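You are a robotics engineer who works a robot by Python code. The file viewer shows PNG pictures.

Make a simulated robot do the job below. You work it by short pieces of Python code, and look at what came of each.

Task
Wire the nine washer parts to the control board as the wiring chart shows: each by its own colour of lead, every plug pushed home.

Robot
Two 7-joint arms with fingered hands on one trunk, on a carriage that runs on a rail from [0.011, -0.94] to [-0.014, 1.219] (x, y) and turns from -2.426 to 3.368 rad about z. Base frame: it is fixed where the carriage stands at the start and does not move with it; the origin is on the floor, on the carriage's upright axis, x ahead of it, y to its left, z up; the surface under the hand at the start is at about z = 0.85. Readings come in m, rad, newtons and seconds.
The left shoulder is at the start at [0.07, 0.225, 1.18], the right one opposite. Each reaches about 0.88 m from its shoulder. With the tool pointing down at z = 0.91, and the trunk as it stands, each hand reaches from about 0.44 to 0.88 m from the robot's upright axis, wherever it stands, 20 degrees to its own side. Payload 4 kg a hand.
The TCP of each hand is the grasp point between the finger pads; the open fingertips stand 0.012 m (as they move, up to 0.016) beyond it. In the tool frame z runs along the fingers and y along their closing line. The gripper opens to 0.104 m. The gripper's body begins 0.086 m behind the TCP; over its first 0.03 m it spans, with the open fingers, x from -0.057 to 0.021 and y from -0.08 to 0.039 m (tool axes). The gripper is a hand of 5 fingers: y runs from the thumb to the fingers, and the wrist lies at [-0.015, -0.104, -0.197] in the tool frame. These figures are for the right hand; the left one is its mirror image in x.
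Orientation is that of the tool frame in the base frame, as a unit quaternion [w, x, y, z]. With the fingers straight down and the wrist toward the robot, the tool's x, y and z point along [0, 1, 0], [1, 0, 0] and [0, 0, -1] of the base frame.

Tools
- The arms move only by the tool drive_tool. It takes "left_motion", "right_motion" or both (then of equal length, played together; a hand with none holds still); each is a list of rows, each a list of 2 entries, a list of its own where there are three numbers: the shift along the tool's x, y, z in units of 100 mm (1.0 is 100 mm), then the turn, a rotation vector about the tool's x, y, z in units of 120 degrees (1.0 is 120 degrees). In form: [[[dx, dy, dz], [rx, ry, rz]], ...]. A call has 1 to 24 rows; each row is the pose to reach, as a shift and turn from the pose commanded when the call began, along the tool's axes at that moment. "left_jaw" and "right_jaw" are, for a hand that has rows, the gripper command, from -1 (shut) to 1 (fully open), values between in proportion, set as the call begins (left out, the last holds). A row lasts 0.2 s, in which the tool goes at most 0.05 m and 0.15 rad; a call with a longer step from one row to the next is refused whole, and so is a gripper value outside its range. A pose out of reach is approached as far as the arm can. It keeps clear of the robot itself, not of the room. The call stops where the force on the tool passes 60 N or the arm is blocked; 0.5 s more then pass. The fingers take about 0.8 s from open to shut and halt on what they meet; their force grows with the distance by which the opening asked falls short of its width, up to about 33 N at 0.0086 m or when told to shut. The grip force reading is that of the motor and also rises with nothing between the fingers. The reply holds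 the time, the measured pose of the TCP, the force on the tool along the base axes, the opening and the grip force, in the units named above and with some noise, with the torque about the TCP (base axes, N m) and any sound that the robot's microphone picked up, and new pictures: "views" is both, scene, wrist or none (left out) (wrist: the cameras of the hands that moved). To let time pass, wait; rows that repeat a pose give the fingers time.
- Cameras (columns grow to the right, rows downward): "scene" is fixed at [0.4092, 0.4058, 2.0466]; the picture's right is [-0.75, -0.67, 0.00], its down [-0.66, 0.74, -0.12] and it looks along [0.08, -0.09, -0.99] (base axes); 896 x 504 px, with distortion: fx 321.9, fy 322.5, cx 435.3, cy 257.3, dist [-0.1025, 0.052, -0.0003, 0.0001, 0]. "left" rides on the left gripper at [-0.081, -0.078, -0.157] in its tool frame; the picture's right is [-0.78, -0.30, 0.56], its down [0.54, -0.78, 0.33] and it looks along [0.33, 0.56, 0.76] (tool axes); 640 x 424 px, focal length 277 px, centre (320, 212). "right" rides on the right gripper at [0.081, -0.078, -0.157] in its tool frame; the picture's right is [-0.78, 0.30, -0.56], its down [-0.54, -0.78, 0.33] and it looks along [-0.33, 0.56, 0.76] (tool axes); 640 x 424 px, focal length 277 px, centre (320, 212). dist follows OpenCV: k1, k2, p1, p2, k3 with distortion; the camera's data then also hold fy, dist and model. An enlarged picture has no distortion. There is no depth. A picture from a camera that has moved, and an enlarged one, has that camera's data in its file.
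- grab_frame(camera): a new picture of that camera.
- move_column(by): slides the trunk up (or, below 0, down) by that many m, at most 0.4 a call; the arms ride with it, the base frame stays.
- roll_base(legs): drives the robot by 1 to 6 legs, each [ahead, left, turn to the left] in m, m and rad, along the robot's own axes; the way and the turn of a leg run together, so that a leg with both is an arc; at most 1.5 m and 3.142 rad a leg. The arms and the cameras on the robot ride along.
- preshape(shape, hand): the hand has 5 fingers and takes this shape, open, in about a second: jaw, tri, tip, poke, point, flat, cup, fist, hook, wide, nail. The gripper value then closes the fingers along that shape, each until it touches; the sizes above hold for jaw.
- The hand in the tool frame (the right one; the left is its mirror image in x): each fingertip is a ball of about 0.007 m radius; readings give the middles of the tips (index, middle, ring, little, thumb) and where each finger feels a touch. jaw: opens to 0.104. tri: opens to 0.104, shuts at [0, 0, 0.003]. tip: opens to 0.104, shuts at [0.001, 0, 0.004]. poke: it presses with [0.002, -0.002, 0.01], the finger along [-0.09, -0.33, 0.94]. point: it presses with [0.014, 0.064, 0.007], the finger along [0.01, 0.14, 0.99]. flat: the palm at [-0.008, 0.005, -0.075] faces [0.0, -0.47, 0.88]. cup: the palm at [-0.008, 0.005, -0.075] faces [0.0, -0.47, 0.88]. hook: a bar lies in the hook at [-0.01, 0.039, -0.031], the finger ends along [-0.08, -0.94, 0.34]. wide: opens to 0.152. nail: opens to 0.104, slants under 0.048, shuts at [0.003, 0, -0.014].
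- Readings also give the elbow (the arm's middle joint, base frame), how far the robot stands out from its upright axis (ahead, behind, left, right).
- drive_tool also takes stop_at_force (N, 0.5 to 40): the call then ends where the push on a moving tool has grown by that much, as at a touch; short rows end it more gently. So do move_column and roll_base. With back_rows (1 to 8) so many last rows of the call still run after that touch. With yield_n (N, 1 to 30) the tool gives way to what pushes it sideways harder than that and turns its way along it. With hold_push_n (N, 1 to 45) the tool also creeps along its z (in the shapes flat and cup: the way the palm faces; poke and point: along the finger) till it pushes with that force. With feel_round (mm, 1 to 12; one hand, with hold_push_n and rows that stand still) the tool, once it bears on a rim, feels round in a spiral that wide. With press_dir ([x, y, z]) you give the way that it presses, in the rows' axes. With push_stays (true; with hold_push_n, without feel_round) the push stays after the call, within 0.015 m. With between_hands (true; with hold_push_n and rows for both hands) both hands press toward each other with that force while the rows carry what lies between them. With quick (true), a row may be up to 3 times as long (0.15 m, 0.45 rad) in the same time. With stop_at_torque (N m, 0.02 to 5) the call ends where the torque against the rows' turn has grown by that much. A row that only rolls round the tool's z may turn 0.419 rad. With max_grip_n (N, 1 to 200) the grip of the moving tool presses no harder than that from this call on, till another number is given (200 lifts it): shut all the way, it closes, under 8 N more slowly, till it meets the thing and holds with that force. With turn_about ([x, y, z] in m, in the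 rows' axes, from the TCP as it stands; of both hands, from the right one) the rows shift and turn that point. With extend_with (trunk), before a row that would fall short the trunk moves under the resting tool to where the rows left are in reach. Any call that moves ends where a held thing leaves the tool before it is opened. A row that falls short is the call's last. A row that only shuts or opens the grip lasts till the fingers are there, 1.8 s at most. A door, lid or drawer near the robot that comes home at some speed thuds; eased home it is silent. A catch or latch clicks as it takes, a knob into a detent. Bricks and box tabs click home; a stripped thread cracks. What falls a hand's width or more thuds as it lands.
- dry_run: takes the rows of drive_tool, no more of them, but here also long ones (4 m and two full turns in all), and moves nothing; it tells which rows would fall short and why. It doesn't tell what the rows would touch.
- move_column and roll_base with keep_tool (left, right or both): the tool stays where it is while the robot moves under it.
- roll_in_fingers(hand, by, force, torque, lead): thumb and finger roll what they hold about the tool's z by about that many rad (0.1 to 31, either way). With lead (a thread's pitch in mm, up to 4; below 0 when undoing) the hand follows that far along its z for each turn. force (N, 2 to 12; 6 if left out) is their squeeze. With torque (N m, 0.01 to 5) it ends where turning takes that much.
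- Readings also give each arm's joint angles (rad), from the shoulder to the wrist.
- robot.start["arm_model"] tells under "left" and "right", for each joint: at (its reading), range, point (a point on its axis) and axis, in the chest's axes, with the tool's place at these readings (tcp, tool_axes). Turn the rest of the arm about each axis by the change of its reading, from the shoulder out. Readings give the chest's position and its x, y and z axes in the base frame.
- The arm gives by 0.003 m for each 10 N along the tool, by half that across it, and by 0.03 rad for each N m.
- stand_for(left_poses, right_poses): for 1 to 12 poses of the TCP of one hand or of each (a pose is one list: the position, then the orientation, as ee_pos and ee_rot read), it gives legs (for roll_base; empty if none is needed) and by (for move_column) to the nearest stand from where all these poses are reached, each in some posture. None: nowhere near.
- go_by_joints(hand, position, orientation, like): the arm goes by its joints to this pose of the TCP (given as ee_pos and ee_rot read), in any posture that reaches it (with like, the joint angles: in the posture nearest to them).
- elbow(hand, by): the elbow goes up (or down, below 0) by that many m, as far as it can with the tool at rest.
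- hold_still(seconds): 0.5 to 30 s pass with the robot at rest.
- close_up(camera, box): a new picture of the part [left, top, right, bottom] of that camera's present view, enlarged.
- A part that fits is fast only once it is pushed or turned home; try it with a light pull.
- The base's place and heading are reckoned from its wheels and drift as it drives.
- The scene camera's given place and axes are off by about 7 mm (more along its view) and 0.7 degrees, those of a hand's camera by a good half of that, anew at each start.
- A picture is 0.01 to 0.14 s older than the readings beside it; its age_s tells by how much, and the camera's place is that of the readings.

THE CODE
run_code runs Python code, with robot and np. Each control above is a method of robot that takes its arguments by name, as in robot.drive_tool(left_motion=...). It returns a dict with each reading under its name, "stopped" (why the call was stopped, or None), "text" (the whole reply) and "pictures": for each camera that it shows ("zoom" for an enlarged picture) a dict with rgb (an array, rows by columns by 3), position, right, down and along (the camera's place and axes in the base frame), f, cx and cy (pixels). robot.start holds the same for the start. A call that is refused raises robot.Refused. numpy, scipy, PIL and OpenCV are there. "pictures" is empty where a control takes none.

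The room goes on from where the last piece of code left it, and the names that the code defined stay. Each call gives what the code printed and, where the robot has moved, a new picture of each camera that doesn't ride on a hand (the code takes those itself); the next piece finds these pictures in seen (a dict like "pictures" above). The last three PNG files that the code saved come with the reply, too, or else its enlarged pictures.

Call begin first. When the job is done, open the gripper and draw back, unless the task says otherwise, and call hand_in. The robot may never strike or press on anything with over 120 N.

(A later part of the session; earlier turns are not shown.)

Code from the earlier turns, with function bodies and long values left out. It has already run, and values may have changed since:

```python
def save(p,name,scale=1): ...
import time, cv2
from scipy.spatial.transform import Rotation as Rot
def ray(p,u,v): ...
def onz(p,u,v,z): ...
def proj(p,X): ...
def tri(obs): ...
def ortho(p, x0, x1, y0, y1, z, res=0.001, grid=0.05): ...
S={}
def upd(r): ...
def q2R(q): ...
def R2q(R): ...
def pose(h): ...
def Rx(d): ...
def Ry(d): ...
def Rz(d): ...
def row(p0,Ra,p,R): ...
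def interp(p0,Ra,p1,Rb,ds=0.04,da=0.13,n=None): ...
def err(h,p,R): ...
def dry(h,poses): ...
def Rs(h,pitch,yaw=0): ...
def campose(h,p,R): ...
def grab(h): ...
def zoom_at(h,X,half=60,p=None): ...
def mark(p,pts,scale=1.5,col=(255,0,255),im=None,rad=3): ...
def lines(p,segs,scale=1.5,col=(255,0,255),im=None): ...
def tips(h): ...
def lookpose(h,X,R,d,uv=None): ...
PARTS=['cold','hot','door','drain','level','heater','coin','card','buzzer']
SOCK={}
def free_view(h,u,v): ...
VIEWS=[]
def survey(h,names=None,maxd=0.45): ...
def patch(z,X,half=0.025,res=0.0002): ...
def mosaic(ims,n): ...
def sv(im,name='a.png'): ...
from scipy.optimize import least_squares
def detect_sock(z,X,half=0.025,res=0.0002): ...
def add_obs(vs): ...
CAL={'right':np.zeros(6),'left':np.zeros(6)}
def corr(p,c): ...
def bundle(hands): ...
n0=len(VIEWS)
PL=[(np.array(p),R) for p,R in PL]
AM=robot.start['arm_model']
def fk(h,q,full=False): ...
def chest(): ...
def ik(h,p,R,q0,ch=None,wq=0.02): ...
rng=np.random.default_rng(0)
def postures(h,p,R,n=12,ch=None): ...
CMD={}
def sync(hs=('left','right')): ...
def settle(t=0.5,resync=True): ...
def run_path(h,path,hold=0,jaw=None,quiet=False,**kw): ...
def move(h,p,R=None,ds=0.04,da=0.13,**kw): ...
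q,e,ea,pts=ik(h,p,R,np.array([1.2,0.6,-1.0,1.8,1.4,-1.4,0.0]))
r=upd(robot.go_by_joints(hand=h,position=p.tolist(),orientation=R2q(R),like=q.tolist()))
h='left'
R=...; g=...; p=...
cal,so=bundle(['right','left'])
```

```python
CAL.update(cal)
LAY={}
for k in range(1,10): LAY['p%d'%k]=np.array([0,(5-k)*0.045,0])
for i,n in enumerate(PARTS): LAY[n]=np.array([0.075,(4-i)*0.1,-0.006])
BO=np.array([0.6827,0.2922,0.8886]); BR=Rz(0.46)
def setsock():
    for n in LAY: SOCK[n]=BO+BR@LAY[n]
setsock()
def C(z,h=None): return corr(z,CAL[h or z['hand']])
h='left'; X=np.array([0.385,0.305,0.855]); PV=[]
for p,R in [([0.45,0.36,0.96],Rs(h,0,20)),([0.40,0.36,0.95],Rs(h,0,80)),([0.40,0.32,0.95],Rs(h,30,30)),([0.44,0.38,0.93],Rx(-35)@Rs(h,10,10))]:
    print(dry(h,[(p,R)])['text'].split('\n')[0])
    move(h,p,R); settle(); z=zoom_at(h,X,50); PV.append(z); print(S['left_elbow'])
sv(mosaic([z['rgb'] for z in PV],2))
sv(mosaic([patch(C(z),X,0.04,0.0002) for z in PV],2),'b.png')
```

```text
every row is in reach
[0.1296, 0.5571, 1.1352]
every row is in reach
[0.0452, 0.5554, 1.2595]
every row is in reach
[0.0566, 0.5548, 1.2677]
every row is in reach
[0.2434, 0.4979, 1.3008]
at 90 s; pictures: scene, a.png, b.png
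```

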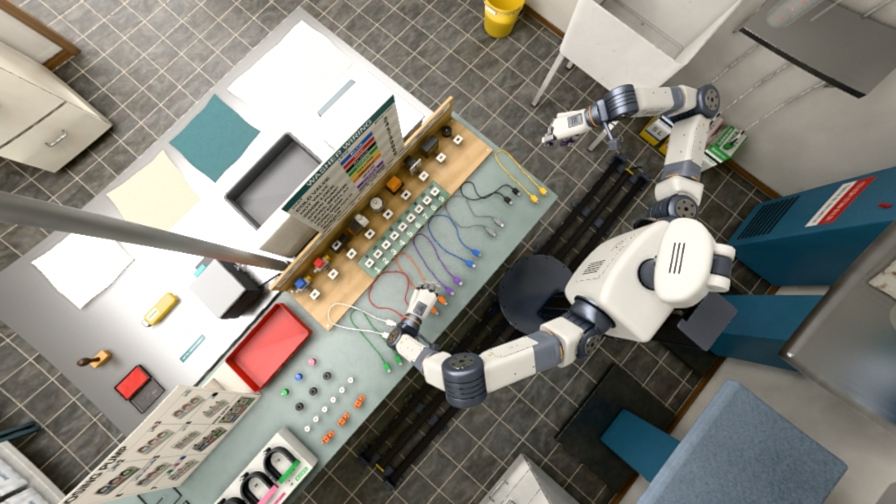

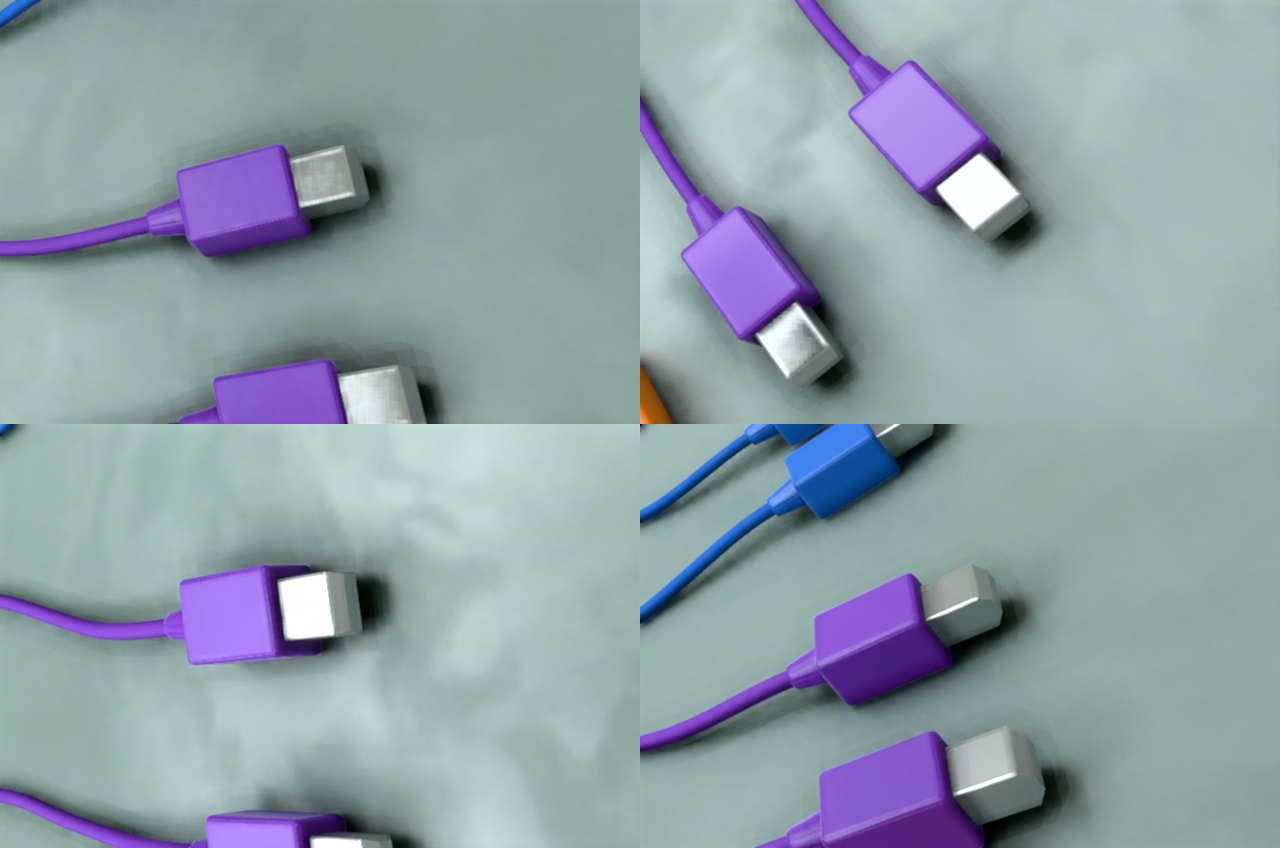

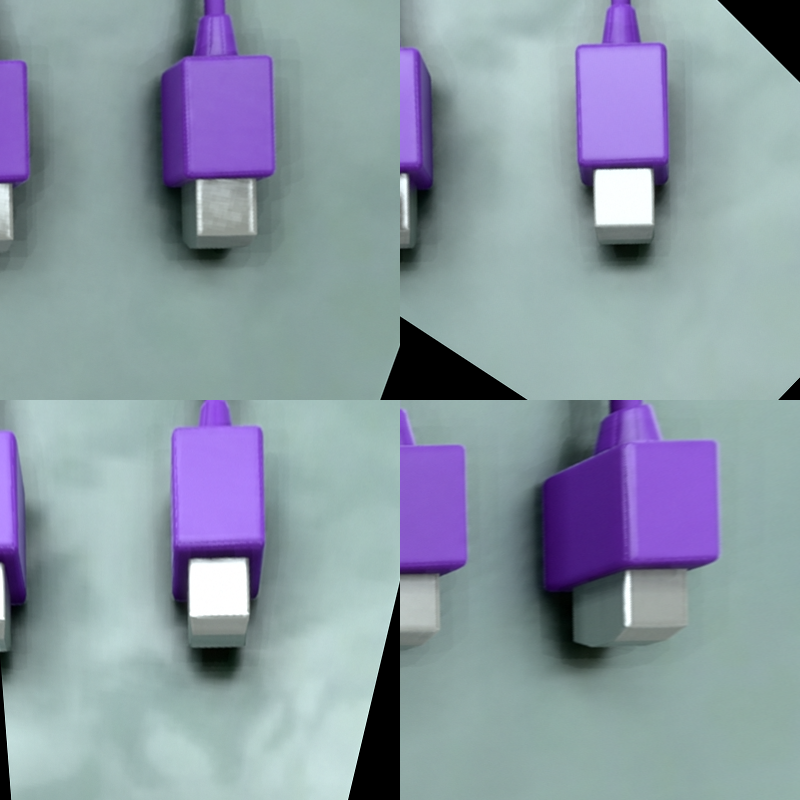

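```python
DIM=np.array([0.024,0.018,0.012,0.014,0.012,0.008,0.002,0.002,0.0005]) # L,W,T,tipL,tipW,tipT,chamfer len,chamfer T,chamfer W
def plug_edges(D=None):
    L,W,T,tl,tw,tt,cl,ct,cw=DIM if D is None else D
    E=[]; I=np.eye(3); hs=np.array([L,W,T])/2; r=0.001
    for ax in range(3):
        i,j=[k for k in range(3) if k!=ax]
        for si in(-1,1):
            for sj in(-1,1):
                c=si*(hs[i]-r)*I[i]+sj*(hs[j]-r)*I[j]; l=hs[ax]-0.0015
                E.append((c-l*I[ax],c+l*I[ax],si*I[i],sj*I[j],r,'b',12 if ax==0 else 8))
    r=0.0004; x0=L/2+0.001; x1=L/2+tl-cl; x2=L/2+tl
    for sy in(-1,1):
        for sz in(-1,1):
            E.append((np.array([x0,sy*(tw/2-r),sz*(tt/2-r)]),np.array([x1-0.0005,sy*(tw/2-r),sz*(tt/2-r)]),sy*I[1],sz*I[2],r,'t',10))
    for sz in(-1,1):
        n=np.array([ct,0,sz*cl]);n=n/np.linalg.norm(n); w=tw/2-0.0012
        E.append((np.array([x1,-w,sz*tt/2]),np.array([x1,w,sz*tt/2]),sz*I[2],n,0,'t',8))
        E.append((np.array([x2,-w,sz*(tt/2-ct)]),np.array([x2,w,sz*(tt/2-ct)]),I[0],n,0,'e',8))
    return E
def hitbox(o,P,lo,hi):
    d=P-o; d=np.where(np.abs(d)<1e-9,1e-9,d); t1=(lo-o)/d;t2=(hi-o)/d
    tn=np.minimum(t1,t2).max(1);tf=np.maximum(t1,t2).min(1); return (tn<tf)&(tn<0.998)
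def plug_samples(cam,P,R,D=None,occ=None,sel=None):
    D_=DIM if D is None else D; L,W,T,tl,tw,tt=D_[:6]
    o=R.T@(np.array(cam['position'])-P); pts=[];dirs=[];wts=[];kinds=[];sl=[]
    for k,(a,b,n1,n2,r,kind,ns) in enumerate(plug_edges(D_)):
        v=o-(a+b)/2; v/=np.linalg.norm(v); f1,f2=n1@v,n2@v; e=(b-a)/np.linalg.norm(b-a)
        if sel is None:
            if f1<0.03 and f2<0.03: continue
            sil=min(f1,f2)<0.08
            if not sil and kind=='e': continue
        else:
            if k not in sel: continue
            sil=sel[k]
        sl.append((k,sil))
        if sil: m=np.cross(e,v); m/=np.linalg.norm(m); m*=np.sign(m@(n1+n2))
        else: m=(n1+n2)/np.linalg.norm(n1+n2)
        s=(np.arange(ns)+0.5)/ns; pts.append(a+np.outer(s,b-a)+r*m); dirs.append(np.tile(e,(ns,1))); wts+=[1.0 if sil else 0.35]*ns; kinds+=[kind]*ns
    pts=np.vstack(pts);dirs=np.vstack(dirs);wts=np.array(wts);kinds=np.array(kinds)
    Pw=P+pts@R.T
    if sel is not None: return Pw
    vis=np.ones(len(pts),bool); hs=np.array([L,W,T])/2; e_=0.0004
    vis&=~((kinds!='b')&hitbox(o,pts,-hs,hs+e_))
    vis&=~((kinds=='b')&hitbox(o,pts,np.array([L/2,-tw/2-e_,-tt/2-e_]),np.array([L/2+tl,tw/2+e_,tt/2+e_])))
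    vis&=~((kinds=='b')&hitbox(o,pts,np.array([-L/2-0.01,-0.004,-0.004]),np.array([-L/2,0.004,0.004])))
    if occ is not None:
        oc=np.array(cam['position'])
        for c,rad in occ:
            d=Pw-oc; l=np.linalg.norm(d,axis=1); d=d/l[:,None]; t=d@(c-oc); dist=np.linalg.norm(oc+d*t[:,None]-c,axis=1)
            vis&=~((dist<rad)&(t<l+0.002))
    return Pw,dirs@R.T,wts*vis,dict(sl),kinds
def prep(cam,sig=1.2):
    key='_g%.1f'%sig
    if key not in cam:
        im=np.sqrt(np.asarray(cam['rgb']).astype(np.float32)/255+0.01)
        im=cv2.GaussianBlur(im,(0,0),sig); cam[key]=(cv2.Sobel(im,cv2.CV_32F,1,0,ksize=3)/8*sig,cv2.Sobel(im,cv2.CV_32F,0,1,ksize=3)/8*sig)
    return cam[key]
def gsample(cam,uv,n,sig=1.2):
    gx,gy=prep(cam,sig); sh=uv.shape[:-1]; m=(uv.reshape(len(uv),-1,2)-0.5).astype(np.float32)
    X=cv2.remap(gx,m[...,0],m[...,1],cv2.INTER_LINEAR);Y=cv2.remap(gy,m[...,0],m[...,1],cv2.INTER_LINEAR)
    nn=n.reshape(len(n),1,2); g=X*nn[...,0:1]+Y*nn[...,1:2]; t=-X*nn[...,1:2]+Y*nn[...,0:1]
    return np.maximum(np.linalg.norm(g,axis=-1)-1.0*np.linalg.norm(t,axis=-1),0).reshape(sh)
def normals(cam,Pw,Dw):
    uv=proj(cam,Pw); t=proj(cam,Pw+Dw*0.001)-uv; t/=np.linalg.norm(t,axis=1)[:,None]; return uv,np.stack([-t[:,1],t[:,0]],1)
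def match(cam,Pw,Dw,rng_mm):
    uv,n=normals(cam,Pw,Dw); ppm=cam['f']/((Pw.mean(0)-cam['position'])@cam['along'])/1000
    K=max(2.0,rng_mm*ppm); s=np.arange(-K,K+0.01,0.25)
    g=gsample(cam,uv[:,None]+s[None,:,None]*n[:,None],n)
    gw=g*np.exp(-0.5*(s/K*1.1)**2); i=gw.argmax(1); gm=g[np.arange(len(g)),i]
    ok=(i>0)&(i<len(s)-1)&(gm>0.006)
    return uv+s[i][:,None]*n,n,ok*np.clip(gm/0.04,0,1)**0.5,ppm
def edge_score(cam,P,R,occ=None,sig=2.0):
    Pw,Dw,w,_,_=plug_samples(cam,P,R,occ=occ); uv,n=normals(cam,Pw,Dw)
    return (np.minimum(gsample(cam,uv[:,None],n,sig)[:,0],0.08)**0.7*w).sum()/max(w.sum(),1)
def coarse_shift(cam,P,R,rng_mm=4,occ=None,step=0.3):
    Pw,Dw,w,_,_=plug_samples(cam,P,R,occ=occ); uv,n=normals(cam,Pw,Dw); dep=(P-cam['position'])@cam['along']; ppm=cam['f']/dep/1000
    s=np.arange(-rng_mm,rng_mm+0.01,step)*ppm; G=np.stack(np.meshgrid(s,s),-1).reshape(-1,2)
    sc=(np.minimum(gsample(cam,uv[:,None]+G[None],n,2.0),0.08)**0.7*w[:,None]).sum(0)/max(w.sum(),1); i=sc.argmax()
    return P+(G[i,0]*cam['right']+G[i,1]*cam['down'])/ppm/1000,sc[i]
def draw_plug(cam,P,R,scale=1.5,occ=None,im=None,col=(255,0,255)):
    if im is None: im=cv2.resize(np.ascontiguousarray(cam['rgb']),None,fx=scale,fy=scale,interpolation=cv2.INTER_CUBIC)
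    Pw,Dw,w,_,_=plug_samples(cam,P,R,occ=occ)
    for (u,v),ww in zip(proj(cam,Pw)*scale-0.5,w):
        if ww>0: cv2.circle(im,(int(round(u*4)),int(round(v*4))),4,col if ww>0.5 else (255,255,0),-1,cv2.LINE_AA,2)
    return im
cams=[C(z) for z in PV]
P=onz(cams[1],*proj(cams[1],[0.385+0.04-0.0002*(100),0.305+0.04-0.0002*222,0.855])[0],0.861); print(P)
for k,(u,v) in enumerate([(240,192),(278,123),(222,188),(228,193)]): pass
P,_=tri([(cams[0],233,189),(cams[1],278,122),(cams[2],224,191),(cams[3],228,192)]); print(P,_)
P=P-[0,0,0.006]; R=Rz(181)
Ps=[coarse_shift(c,P,R,3)[0] for c in cams]; D=DIM.copy()
for rg in [1.5,1.2,1.0,0.7,0.5,0.4,0.4]:
    M=[]
    for c,Pk in zip(cams,Ps):
        Pw,Dw,w,sel,_=plug_samples(c,Pk,R,D); t,n,q,ppm=match(c,Pw,Dw,rg); M.append((t,n,q*w,ppm,sel))
    def f(x):
        Rn=Rot.from_rotvec(x[:3]*0.05).as_matrix()@R; Dn=D+x[3:12]*1e-3; Pn=np.array(Ps)+x[12:].reshape(-1,3)*1e-3; r=[]
        for c,Pk,(t,n,w,ppm,sel) in zip(cams,Pn,M): r+=list(((proj(c,plug_samples(c,Pk,Rn,Dn,sel=sel))-t)*n).sum(1)/ppm*w)
        return np.array(r+list(((Pn-Pn.mean(0))*1000*0.1).ravel())+list((Dn-DIM)*1000*0.05))
    s=least_squares(f,np.zeros(24),loss='soft_l1',f_scale=0.1,max_nfev=8); x=s.x
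    R=Rot.from_rotvec(x[:3]*0.05).as_matrix()@R; D=D+x[3:12]*1e-3; Ps=list(np.array(Ps)+x[12:].reshape(-1,3)*1e-3)
print(D*1000,np.array(Ps),Rot.from_matrix(R).as_euler('ZYX',degrees=True))
D0=DIM.copy(); DIM=D
sv(mosaic([draw_plug(c,Pk,R,2)[100:700,200:900] for c,Pk in zip(cams,Ps)],2))
```

```text
[0.4027 0.3005 0.861 ]
[0.4007 0.3007 0.8626] [np.float64(0.0004954963975610353), np.float64(0.0013263660205724492), np.float64(0.000874356001461941), np.float64(0.0009065480833981011)]
[23.5955 17.6619 13.3227 13.1139 11.6631  8.302   1.8875  2.6812  0.5   ] [[0.4005 0.302  0.8556]
 [0.401  0.3004 0.8573]
 [0.4008 0.3019 0.856 ]
 [0.4009 0.3009 0.8558]] [-178.9842   -0.1073    1.0455]
at 90 s; pictures: a.png
```

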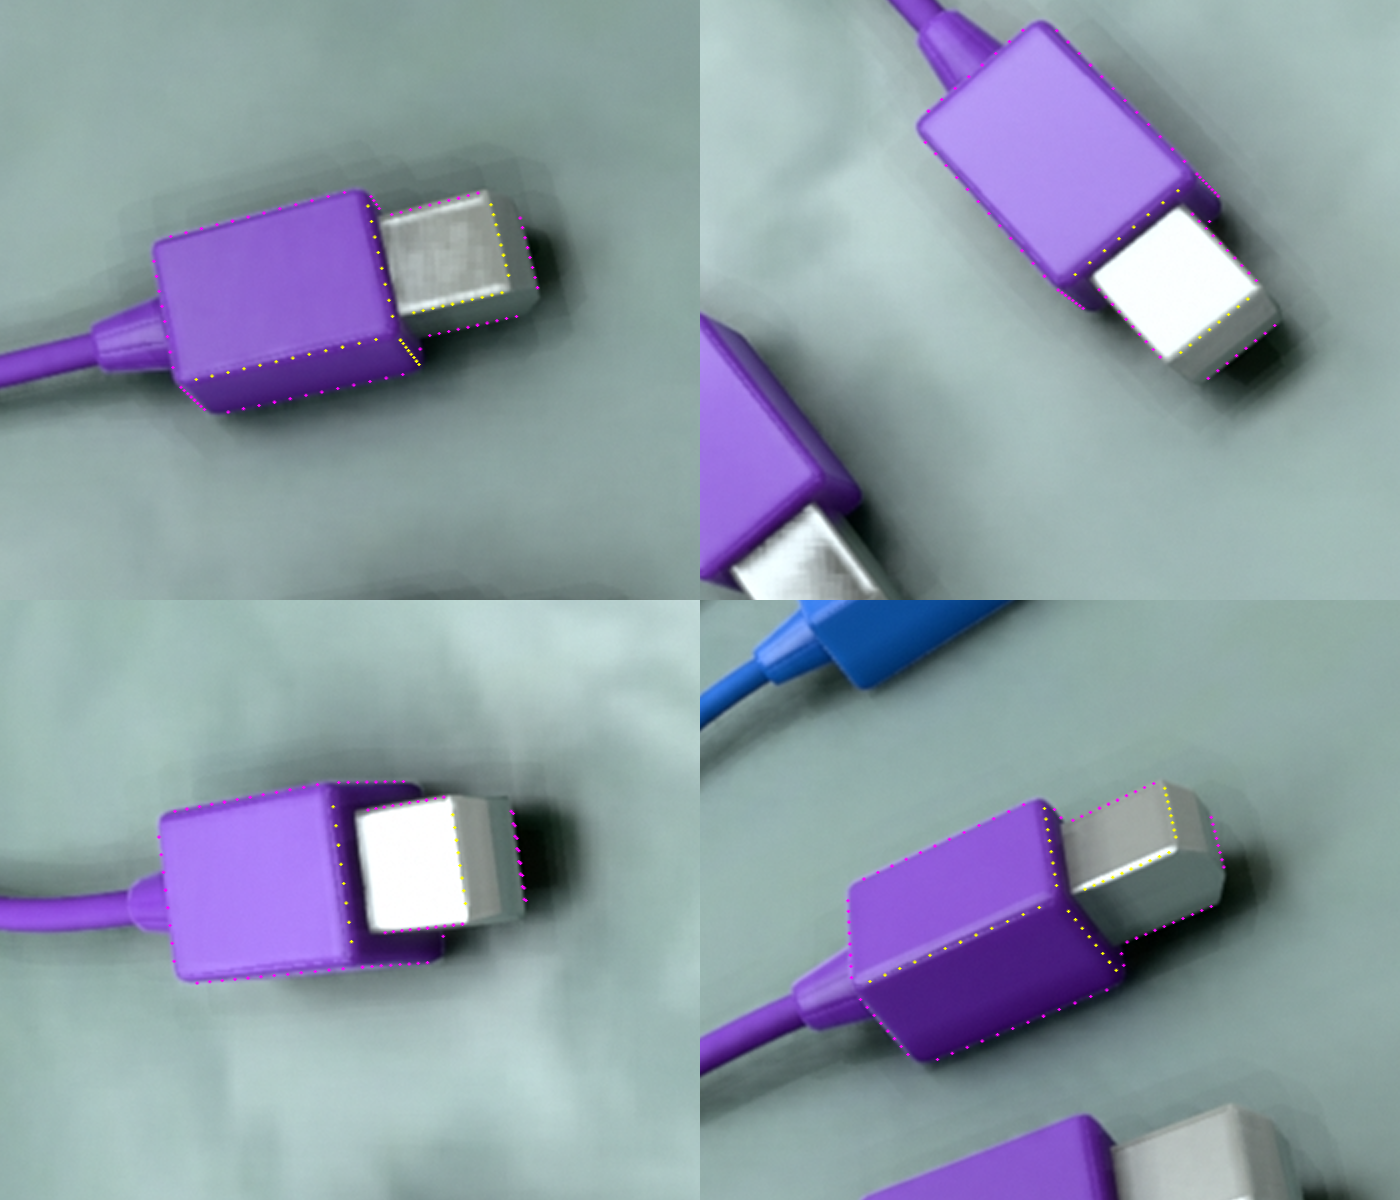

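```python
move('left',[0.48,0.40,1.12],Rs('left',15,35)); settle()
def margin(h,q):
    rg=np.array(AM[h]['range']); return np.minimum(q-rg[:,0],rg[:,1]-q).min()
for nm,x,z,pit,q0 in [('pick',0.39,0.86,-38,[1.04,0.47,-1.26,1.54,1.96,-1.36,-0.44]),('rear',0.76,0.90,52,[1.07,0.32,-1.07,1.25,1.01,-0.65,-1.12]),('port',0.68,0.90,52,[1.07,0.32,-1.07,1.25,1.01,-0.65,-1.12])]:
    for y in [-0.3,-0.2,-0.1,0,0.1,0.2,0.3]:
        q,e,ea,pts=ik('right',[x,y,z],Rs('right',pit),np.array(q0),wq=0.1); print(nm,y,q.round(2),round(e,1),round(margin('right',q),2),pts[3].round(2))
zs=robot.close_up(camera='scene',box=[20,150,400,504])['pictures']['zoom']; save(zs,'a.png')
sc=robot.start['pictures']['scene']
print('pole foot',onz(sc,288,266,0.85),'sign',onz(sc,255,397,0.86),onz(sc,180,385,1.15),'sign foot',onz(sc,165,475,0.86))
print(dry('right',[([0.45,0.0,1.05],Rs('right',0)),([0.39,0.07,0.95],Rs('right',-38)),([0.39,0.07,0.86],Rs('right',-38)),([0.45,0.0,1.0],Rs('right',0)),([0.76,-0.14,0.95],Rs('right',52)),([0.76,-0.14,0.90],Rs('right',52))])['text'])
```

```text
pick -0.3 [ 1.05  1.05 -1.36  1.46  2.19 -1.6  -1.04] 0.0 0.41 [ 0.23 -0.51  1.1 ]
pick -0.2 [ 0.98  0.9  -1.27  1.58  2.11 -1.49 -0.81] 0.0 0.52 [ 0.26 -0.48  1.07]
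pick -0.1 [ 0.97  0.7  -1.26  1.6   2.02 -1.4  -0.61] 0.0 0.61 [ 0.3  -0.43  1.04]
pick 0 [ 0.99  0.47 -1.28  1.54  1.93 -1.33 -0.47] 0.0 0.68 [ 0.33 -0.36  1.02]
pick 0.1 [ 1.02  0.22 -1.31  1.38  1.86 -1.27 -0.39] 0.0 0.62 [ 0.36 -0.28  1.01]
pick 0.2 [ 1.07 -0.06 -1.37  1.1   1.88 -1.21 -0.4 ] 0.0 0.34 [ 0.37 -0.18  1.03]
pick 0.3 [ 1.19 -0.37 -1.57  0.7   2.13 -1.11 -0.54] 4.8 0.03 [ 0.36 -0.08  1.07]
rear -0.3 [ 0.85  0.63 -0.57  1.04  1.6  -0.9  -2.06] 0.0 0.94 [ 0.29 -0.42  1.01]
rear -0.2 [ 0.9   0.58 -0.79  1.18  1.48 -0.72 -1.78] 0.0 0.98 [ 0.31 -0.4   1.02]
rear -0.1 [ 0.99  0.47 -0.99  1.21  1.28 -0.6  -1.47] 0.0 0.87 [ 0.34 -0.36  1.02]
rear 0 [ 1.05  0.28 -1.1   1.14  1.06 -0.56 -1.21] 0.0 0.68 [ 0.36 -0.3   1.03]
rear 0.1 [ 1.12  0.05 -1.2   0.94  0.93 -0.51 -1.04] 0.0 0.45 [ 0.38 -0.22  1.05]
rear 0.2 [ 1.25 -0.28 -1.4   0.5   1.16 -0.36 -1.09] 0.1 0.12 [ 0.38 -0.11  1.09]
rear 0.3 [ 1.27 -0.37 -1.57  0.49  1.01 -0.24 -0.77] 48.4 0.03 [ 0.37 -0.08  1.09]
port -0.3 [ 0.64  0.86 -0.59  1.45  1.62 -0.77 -1.86] 0.0 1.06 [ 0.22 -0.48  1.01]
port -0.2 [ 0.83  0.83 -0.94  1.57  1.39 -0.57 -1.47] 0.0 0.94 [ 0.26 -0.47  1.03]
port -0.1 [ 0.89  0.65 -1.04  1.6   1.02 -0.59 -1.1 ] 0.0 0.91 [ 0.29 -0.42  1.02]
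port 0 [ 0.89  0.4  -1.03  1.53  0.74 -0.69 -0.92] 0.0 0.81 [ 0.32 -0.34  0.99]
port 0.1 [ 0.94  0.16 -1.09  1.37  0.57 -0.72 -0.78] 0.0 0.56 [ 0.35 -0.26  0.99]
port 0.2 [ 1.08 -0.08 -1.28  1.1   0.5  -0.63 -0.57] 0.0 0.32 [ 0.37 -0.18  1.03]
port 0.3 [ 1.24 -0.37 -1.57  0.68  0.63 -0.44 -0.38] 7.9 0.03 [ 0.36 -0.08  1.09]
pole foot [0.9037 0.6944 0.85  ] sign [0.6566 1.1218 0.86  ] [0.7776 1.0707 1.15  ] sign foot [0.7065 1.5274 0.86  ]
every row is in reach
right fingertips at the last pose, as now bent (base frame): [[0.744, -0.122, 0.909], [0.723, -0.143, 0.937], [0.728, -0.147, 0.956], [0.73, -0.149, 0.968], [0.742, -0.158, 0.909]]
at 92 s; pictures: scene, a.png
```

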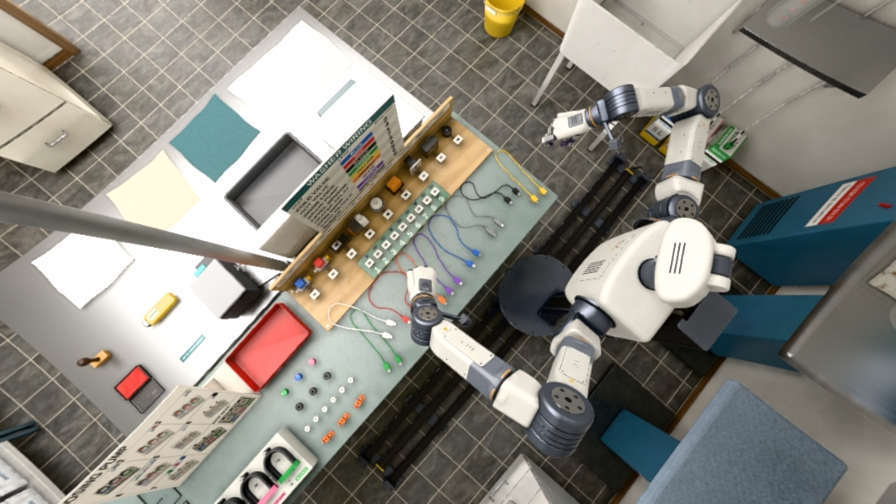

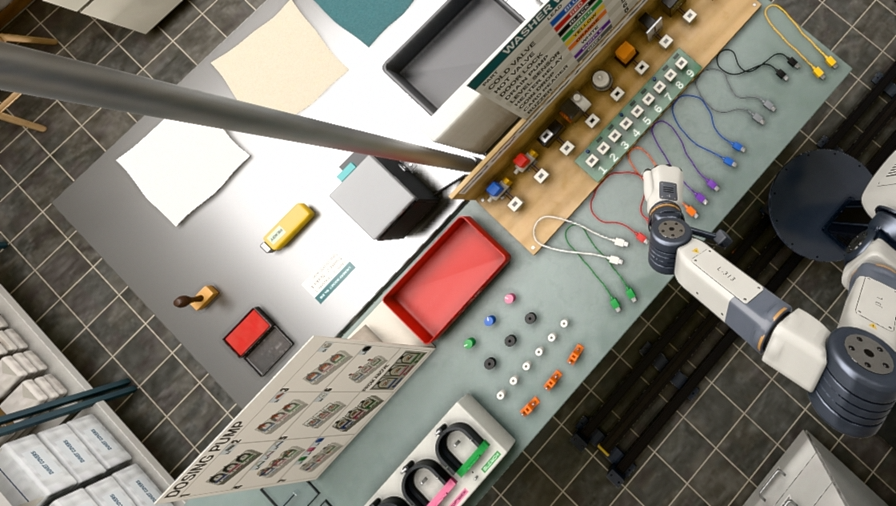

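```python
def base(): return np.array(S['robot x, y, heading'])
def roll_to(y,**kw):
    b=base(); dy=y-b[1]; d=np.array([-0.01158*dy,dy]); c,s=np.cos(b[2]),np.sin(b[2])
    r=upd(robot.roll_base(legs=[[float(c*d[0]+s*d[1]),float(-s*d[0]+c*d[1]),0.0]],**kw))
    if r['stopped']: print('ROLL STOPPED',r['stopped'])
    settle(); return r
def jaw_for(w): return float(np.clip(2*w/0.104-1,-1,1))
def grip(h,j,n=2,**kw):
    return run_path(h,[CMD[h]]*n,jaw=j,**kw)
upd(robot.elbow(hand='left',by=-0.15)); upd(robot.preshape(shape='tip',hand='right')); settle()
move('right',[0.45,-0.05,1.08],Rs('right',0,-20),jaw=jaw_for(0.032))
r=roll_to(0.36); print(base(),S['chest position'],S['left_ee_pos'],S['right_ee_pos'],S['left_elbow'])
move('right',[0.42,0.395,0.95],Rs('right',-38)); settle()
g=grab('right'); save(g,'r.png',1.5); print(S['right_joint angles'],S['right_elbow'],S['right_fingertips'],S['right_gripper_width'])
z=zoom_at('right',[0.40,0.39,0.856],50); sv(patch(C(z),[0.40,0.39,0.856],0.05,0.0002))
```

```text
OFF right [-5.5  1.7  5. ] [-0.2058  0.1526 -0.0359]
[-0.0021  0.3546  0.004 ] [-0.0037, 0.3555, 1.1891] [0.4702, 0.7583, 1.1206] [0.4417, 0.3087, 1.0845] [0.0643, 0.8961, 1.3204]
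[1.197, 0.372, -1.302, 1.463, 2.049, -1.354, -0.361] [0.3731, 0.0295, 1.0784] [[0.0, 0.0221, 0.0043], [-0.0071, -0.0026, -0.0475], [-0.0256, -0.0079, -0.0549], [-0.037, -0.0082, -0.0622], [0.0004, -0.0236, 0.002]] 0.0315
at 102 s; pictures: scene, r.png, a.png
```

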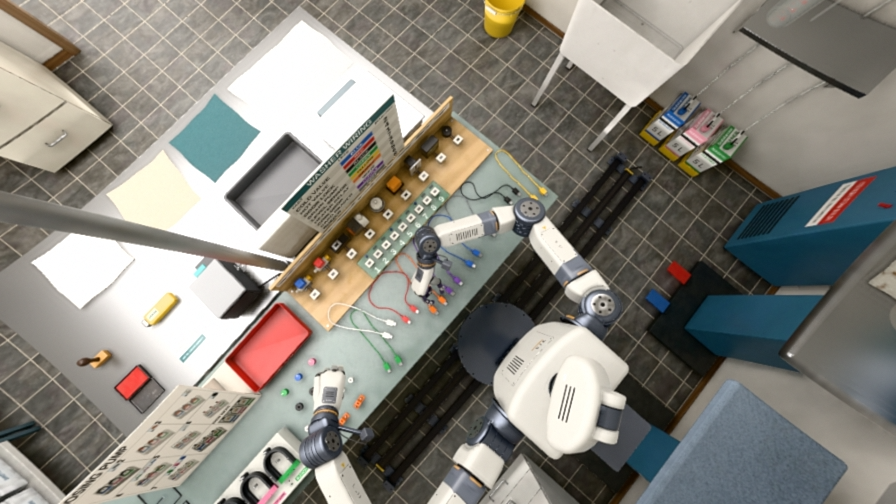

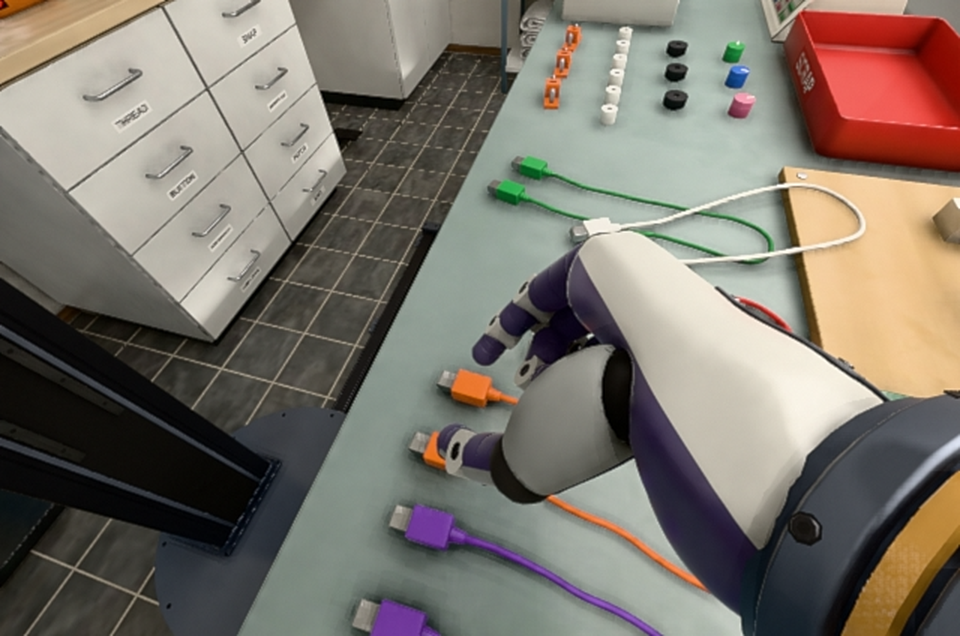

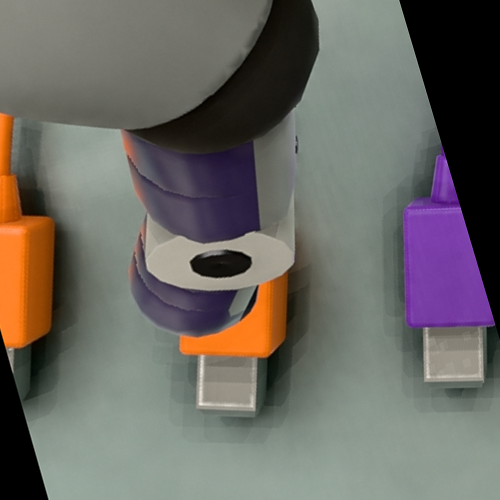

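```python
def fit_plug(cams,P,R,sp=(3,3,3),sr=(10,10,10),occ=None,rgs=(1.5,1.2,0.9,0.7,0.5,0.4,0.4),Pp=None,Rp=None,F=None):
    # priors: sp mm, sr deg, in frame F (default plug frame)
    Pp=P.copy() if Pp is None else Pp; Rp=R.copy() if Rp is None else Rp; F=Rp if F is None else F
    for rg in rgs:
        J=[];b=[];Wt=[]
        for c in cams:
            Pw,Dw,w,sel,_=plug_samples(c,P,R,occ=occ); t,n,q,ppm=match(c,Pw,Dw,rg); uv=proj(c,Pw)
            Jc=np.zeros((len(Pw),6))
            for k in range(3):
                e=np.eye(3)[k]; Jc[:,k]=((proj(c,Pw+e*1e-4)-uv)*n).sum(1)/ppm*10
                Jc[:,3+k]=((proj(c,Pw+np.cross(e,Pw-P)*np.radians(0.1))-uv)*n).sum(1)/ppm*10
            J.append(Jc);b.append(((t-uv)*n).sum(1)/ppm);Wt.append(w*q)
        J=np.vstack(J);b=np.concatenate(b);Wt=np.concatenate(Wt)
        Jp=np.zeros((6,6));Jp[:3,:3]=F.T/np.array(sp)[:,None];Jp[3:,3:]=F.T/np.array(sr)[:,None]
        bp=Jp@np.concatenate([(Pp-P)*1000,np.degrees(Rot.from_matrix(Rp@R.T).as_rotvec())]); x=np.zeros(6)
        for it in range(6):
            res=J@x-b; ww=Wt/np.sqrt(1+(res/max(0.12,rg*0.3))**2)/0.3
            x=np.linalg.lstsq(np.vstack([J*ww[:,None],Jp]),np.concatenate([b*ww,bp]),rcond=None)[0]
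        P=P+x[:3]/1000; R=Rot.from_rotvec(np.radians(x[3:])).as_matrix()@R
    res=J@x-b; good=(np.abs(res)<0.2)&(Wt>0.1)
    return P,R,dict(n=int(good.sum()),of=int((Wt>0).sum()),rms=round(float(np.sqrt((res[good]**2).mean())),3) if good.any() else 9)
def finger_occ(h):
    p,R=pose(h); T=np.array(S[h+'_fingertips']); o=[]
    for t,d in [(T[0],np.array([0,0.45,-0.89])),(T[4],np.array([0,-0.45,-0.89]))]:
        for s,r in [(0,0.009),(0.007,0.0105),(0.014,0.012),(0.022,0.013),(0.03,0.013)]: o.append((p+R@(t+d*s),r))
    return o
ZP=0.8562
def find_on_table(h,xy,yaw,dyaw=12,rng_mm=8,name='a.png',z=ZP,roll=0):
    X=np.array([xy[0],xy[1],z]); c=C(zoom_at(h,X+Rz(180+yaw)@[0.005,0,0],42)); best=None; occ=finger_occ(h)
    for ya in np.arange(yaw-dyaw,yaw+dyaw+0.1,3):
        R=Rz(180+ya)@Rx(roll); P,sc=coarse_shift(c,X,R,rng_mm,occ,0.5)
        if best is None or sc>best[0]: best=(sc,P,R)
    sc,P,R=best; d=P-c['position']; P=c['position']+d*(z-c['position'][2])/d[2]
    P,R,info=fit_plug([c],P,R,sp=(5,5,0.7),sr=(1.5,1.5,8),occ=occ,F=np.eye(3))
    im=draw_plug(c,P,R,1.5,occ)
    if name: sv(im,name)
    ya=np.degrees(np.arctan2(-R[1,0],-R[0,0])); print('plug',P,'yaw',round(ya,1),info,round(sc,3))
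    return P,R,ya,im
move('right',[0.445,0.40,0.92],Rs('right',-38)); settle()
P,R,ya,_=find_on_table('right',[0.392,0.395],0)
print(Rot.from_matrix(R).as_euler('ZYX',degrees=True))
```

```text
plug [0.3926 0.3935 0.8564] yaw -2.3 {'n': 103, 'of': 110, 'rms': 0.073} 0.148
[177.6911   0.8783   0.6375]
at 104 s; pictures: scene, a.png
```

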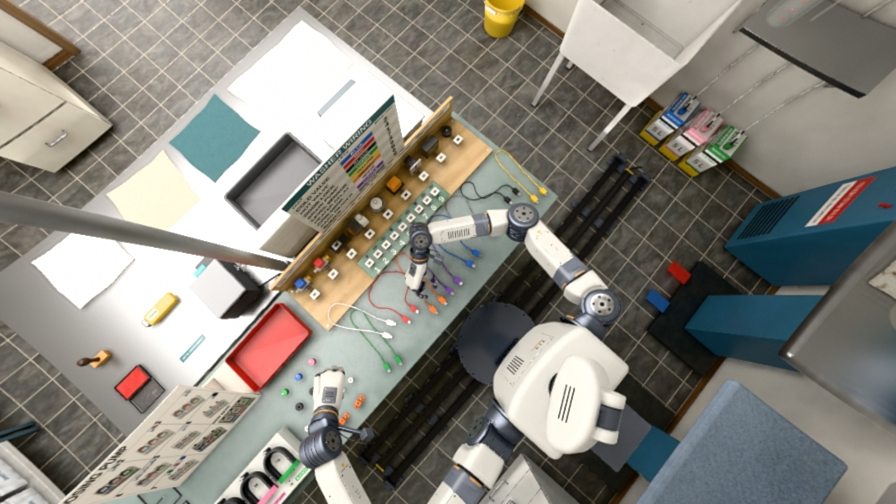

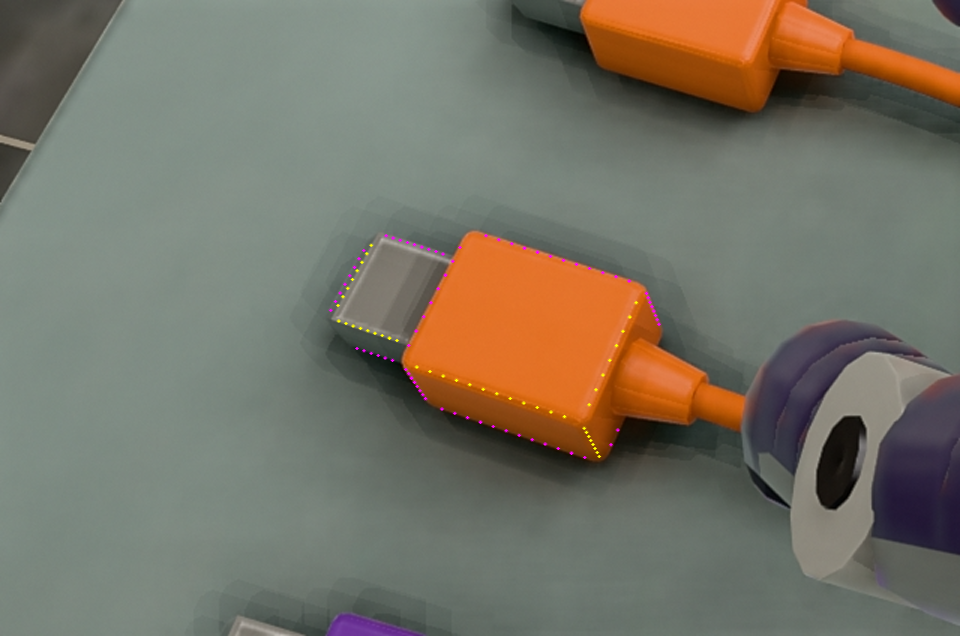

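```python
HANDPTS=np.array([[0,0.02,0.005],[0,-0.02,0.005],[0,0.04,-0.04],[-0.05,0.03,-0.04],[-0.05,0,-0.1],[0.02,-0.06,-0.06],[-0.015,-0.104,-0.197],[0.081,-0.078,-0.157]])
def handpts(h,p,R): return p+(HANDPTS*([1,1,1] if h=='right' else [-1,1,1]))@R.T
def monitor_pose(h,X,vd,dist,zmin=0.97,gap=0.13,xmax=0.72,Rref=None):
    X=np.array(X,float); vd=np.array(vd,float); vd/=np.linalg.norm(vd); cand=[]; sg=1 if h=='left' else -1
    Rref=pose(h)[1] if Rref is None else Rref
    for yaw in range(-30,91,10):
        for roll in range(-60,21,10):
            for pit in range(-20,71,10):
                R=Rz(sg*yaw)@Rx(sg*roll)@Rs(h,pit); cp=campose(h,np.zeros(3),R)
                if vd@cp['along']<0.5: continue
                u,v=proj(cp,cp['position']+vd)[0]; uu=u if h=='right' else 640-u
                if not((70<uu<240 and 50<v<370) or (70<uu<500 and 50<v<100)): continue
                p=X-vd*dist-cp['position']; H=handpts(h,p,R)
                if H[:6,2].min()<zmin or H[6,2]<zmin+0.05 or H[7,2]<zmin-0.01 or H[:,0].max()>xmax or (sg*(H[:,1]-X[1])).min()<gap: continue
                cand.append((np.linalg.norm(Rot.from_matrix(R@Rref.T).as_rotvec()),p,R,(yaw,roll,pit)))
    cand.sort(key=lambda c:c[0]); q0=np.array(S[h+'_joint angles'])
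    for c in cand[:25]:
        q,e,ea,pts=ik(h,c[1],c[2],q0,wq=0.1)
        if e<1 and ea<0.5 and margin(h,q)>0.2 and dry(h,[(c[1],c[2])])['text'].startswith('every'): print('monitor',c[3],c[1],q.round(2)); return c[1],c[2]
    print('no monitor pose',len(cand)); return None
mp=monitor_pose('left',P,[0.35,-0.85,-0.4],0.36,zmin=0.95)
if mp: move('left',*mp)
def pinch_mid(h):
    T=np.array(S[h+'_fingertips']); return (T[0]+T[4])/2
BALL=np.array([0,0,0.0033])
TILT=38
Rg=Rs('right',-TILT,ya); G=P-R[:,0]*0.002; G[2]=0.8575
move('right',G+[0,0,0.03]-Rg@BALL,Rg); settle()
def look(h,X,half=42): return C(zoom_at(h,X,half))
zl=look('left',G+[0.02,0,0.015],42); zr=look('right',G,50)
sv(mosaic([mark(zl,tips('right'),1.2),draw_plug(zr,P,R,1.2)],2)); print(err('right',*CMD['right']))
```

```text
monitor (10, -30, 40) [0.4459 0.6277 0.9794] [ 0.56  1.69 -1.07  2.21  0.53  0.32  0.12]
(array([0., 0., 0.]), array([0., 0., 0.]))
at 107 s; pictures: scene, a.png
```

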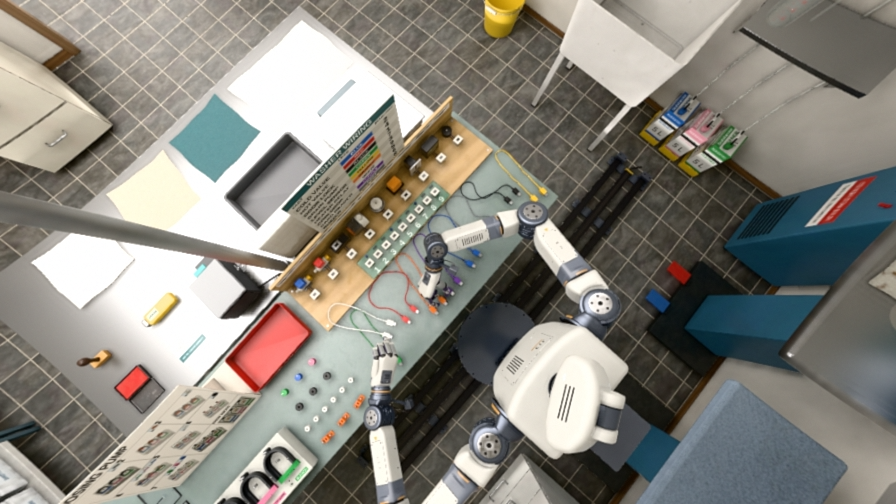

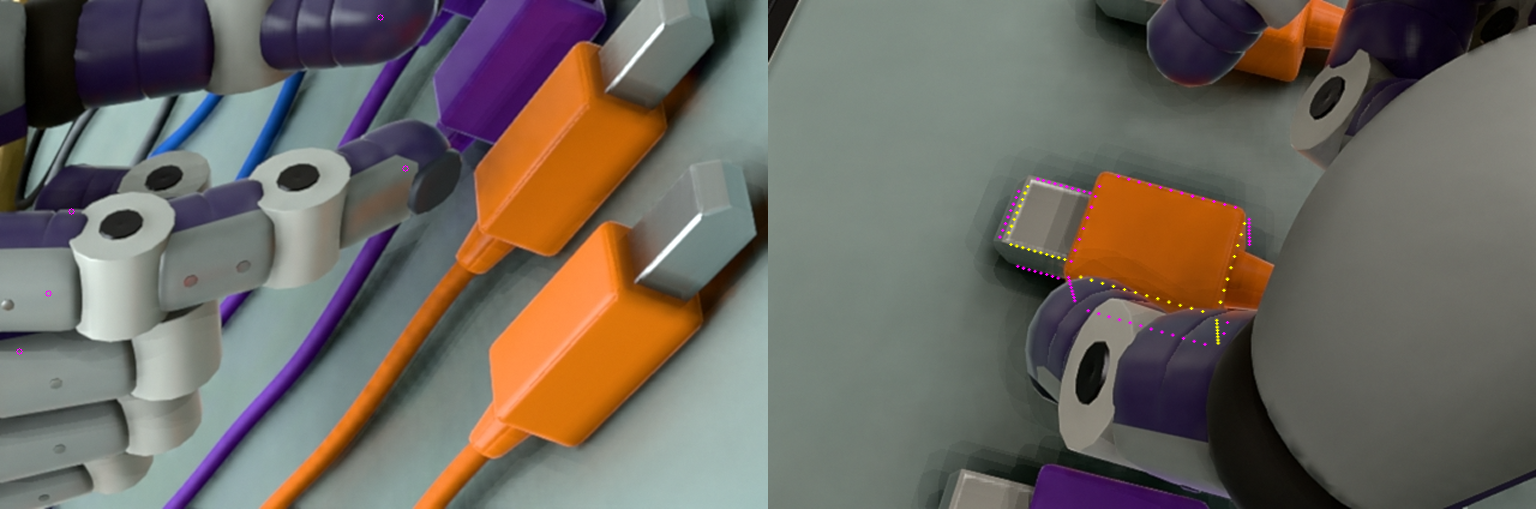

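```python
def upright(cam,im,crop=True):
    u=np.array([cam['right'][2],cam['down'][2]]); 
    X=cam['position']+ray(cam,320,212)[1]*0.3; d=proj(cam,X+[0,0,0.01])[0]-proj(cam,X)[0]
    ang=np.degrees(np.arctan2(d[0],-d[1])); H,W=im.shape[:2]
    M=cv2.getRotationMatrix2D((W/2,H/2),ang,1); S_=int(0.9*W); M[:,2]+=[(S_-W)/2,(S_*0.85-H)/2]
    return cv2.warpAffine(im,M,(S_,int(S_*0.85)),flags=cv2.INTER_CUBIC)
r=move('right',G+[0,0,0.008]-Rg@BALL,Rg,ds=0.01,stop_at_force=3)
print(err('right',*CMD['right']))
r=move('right',G-[0,0,0.003]-Rg@BALL,Rg,ds=0.001,stop_at_force=2.5,hold=2)
print(r['text']); print(tips('right'))
zl=look('left',G+[0.02,0,0.01],50); zr=look('right',G,50)
sv(mosaic([upright(zl,mark(zl,tips('right'),1.2)),draw_plug(zr,P,R,1.2)],2))
```

```text
(array([-2.4163,  0.2777,  0.2996]), array([ 0.1198, -0.0447, -0.1578]))
STOPPED stopped in row 9 (right hand): the force on the tool changed by as much as was asked; the commanded pose now lies on the row's line, as far along as the tool got
time_s: 110.7
left_ee_pos: [0.4445, 0.6289, 0.9804]
left_ee_rot: [0.213, 0.897, 0.168, 0.348]
left_wrist_force: [0.5, -0.3, -0.2]
left_moment: [0.01, -0.02, -0.02]
left_gripper_width: 0.0186
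left_finger_force: 0.0
left_shape: tip
left_fingertips: [[0.0009, 0.0174, 0.0037], [0.0094, -0.0041, -0.0477], [0.0249, -0.0071, -0.0546], [0.0363, -0.0087, -0.0623], [-0.0004, -0.0179, 0.0032]]
left_joint angles: [1.306, 1.681, -1.763, 2.215, 0.211, 0.291, 0.41]
left_elbow: [0.0433, 0.9206, 1.1896]
right_ee_pos: [0.3957, 0.3944, 0.862]
right_ee_rot: [-0.325, 0.021, 0.945, 0.008]
right_wrist_force: [-0.4, 0.5, 0.2]
right_moment: [0.0, -0.01, 0.03]
right_gripper_width: 0.0319
right_finger_force: 0.0
right_shape: tip
right_fingertips: [[0.0, 0.0221, 0.0043], [-0.0071, -0.0026, -0.0475], [-0.0256, -0.0079, -0.0549], [-0.037, -0.0082, -0.0622], [0.0006, -0.0239, 0.0033]]
right_touch: [-, -, -, -, [-0.005, -0.0264, 0.0123]]
right_joint angles: [1.049, 0.407, -1.354, 1.48, 1.96, -1.234, -0.438]
right_elbow: [0.3491, 0.0168, 1.0333]
right joints allow a turn about the tool's z of: [3.491, -1.396]
trunk travel left (down, up): [-0.684, 0.256]
robot x, y, heading: [-0.0021, 0.3548, 0.004]
stands out: [0.591, 0.228, 1.084, 1.518]
chest position: [-0.0048, 0.3568, 1.1886]
chest axes: [[1.0, 0.0058, 0.0001], [-0.0058, 1.0, 0.0], [-0.0001, 0.0, 1.0]]
stopped in row 9 (right hand): the force on the tool changed by as much as was asked; the commanded pose now lies on the row's line, as far along as the tool got
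[[0.3941 0.4166 0.8586]
 [0.4304 0.3902 0.8951]
 [0.4492 0.384  0.8895]
 [0.4627 0.3831 0.8883]
 [0.3921 0.3706 0.8597]]
at 111 s; pictures: scene, a.png
```

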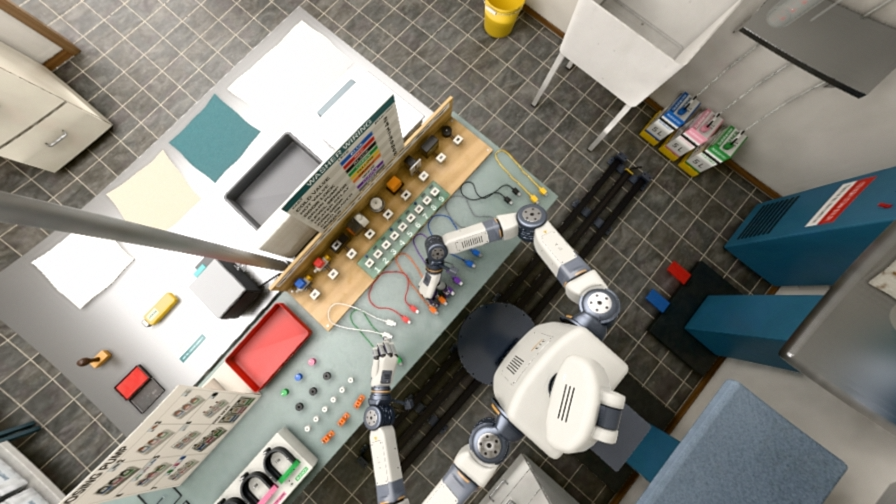

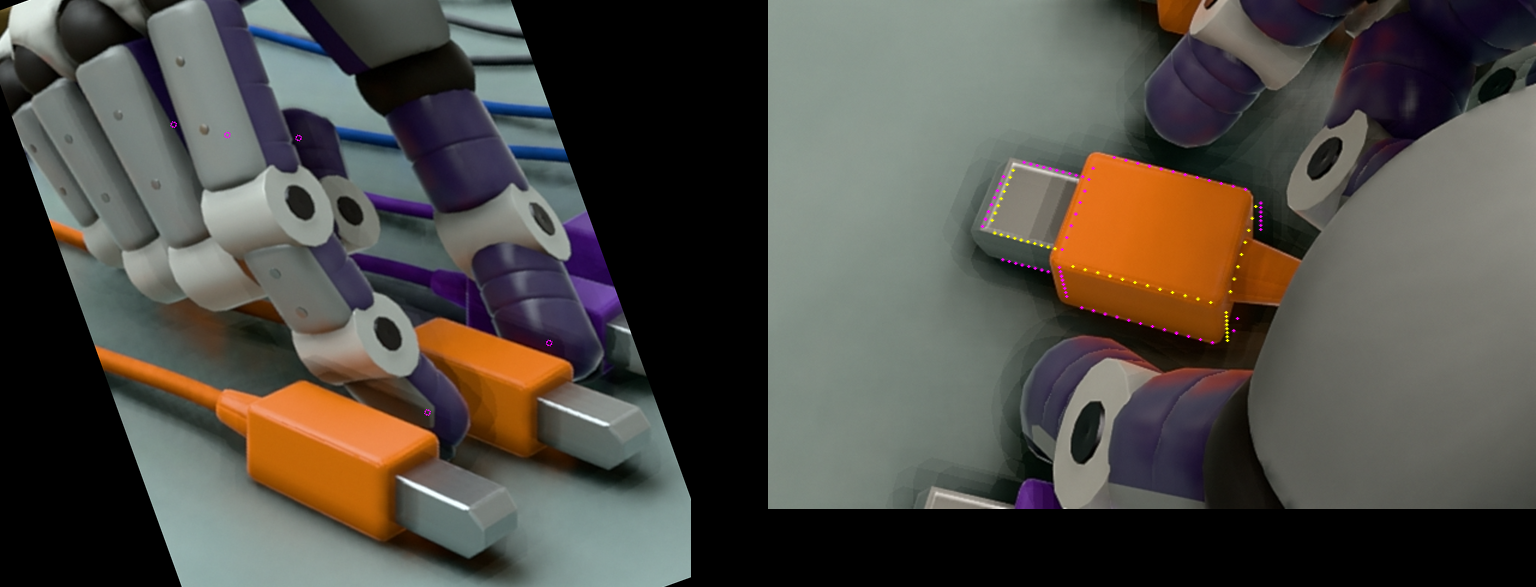

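```python
r=grip('right',-1,n=3,max_grip_n=14); print(r['right_gripper_width'],r['right_finger_force'],r['right_wrist_force'],r['right_fingertips'],r.get('right_touch'))
z0=look('right',G,45); z0l=look('left',G,36)
p_,R_=CMD['right']; r=move('right',p_+[0,0,0.04],R_,ds=0.008); settle()
print(S['right_gripper_width'],S['right_finger_force'],S['right_wrist_force'],S['right_fingertips'],S.get('right_touch'))
pT,RT=pose('right'); z1=look('right',G+[0,0,0.04],45); z1l=look('left',G+[0,0,0.04],36)
occ=finger_occ('right'); P1,sc=coarse_shift(z1,P+[0,0,0.04],R,4,occ); P1,R1,info=fit_plug([z1],P1,R,occ=occ,rgs=(2,2,1.5,1.2,0.9,0.7,0.5,0.4,0.4)); print(P1,Rot.from_matrix(R1).as_euler('ZYX',degrees=True),info)
print('in tool',RT.T@(P1-pT),RT.T@R1[:,0])
sv(mosaic([upright(z0l,mark(z0l,[G],1.1)),draw_plug(z0,P,R,1.1),upright(z1l,draw_plug(z1l,P1,R1,1.1,occ)),draw_plug(z1,P1,R1,1.1,occ)],2))
```

```text
0.0125 6.2 [-0.1, 0.0, 0.1] [[0.0009, 0.0119, 0.0038], [-0.0079, -0.0031, -0.0546], [-0.025, -0.0067, -0.0625], [-0.0369, -0.0074, -0.068], [0.0001, -0.0166, 0.0033]] [[0.0004, 0.0079, 0.0042], None, None, None, [-0.0004, -0.0112, 0.004]]
0.0139 6.4 [-0.2, -0.4, 0.7] [[0.0009, 0.0119, 0.0038], [-0.0078, -0.0011, -0.0589], [-0.025, -0.0037, -0.0662], [-0.0367, -0.0059, -0.0699], [0.0001, -0.0166, 0.0033]] [[-0.0004, 0.0089, 0.0038], None, None, None, [0.0008, -0.0108, 0.0029]]
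[0.393  0.3933 0.8943] [175.2417  10.9771  -7.2902] {'n': 37, 'of': 54, 'rms': 0.075}
in tool [-0.0027 -0.0004  0.0082] [0.6563 0.0371 0.7536]
at 115 s; pictures: scene, a.png
```

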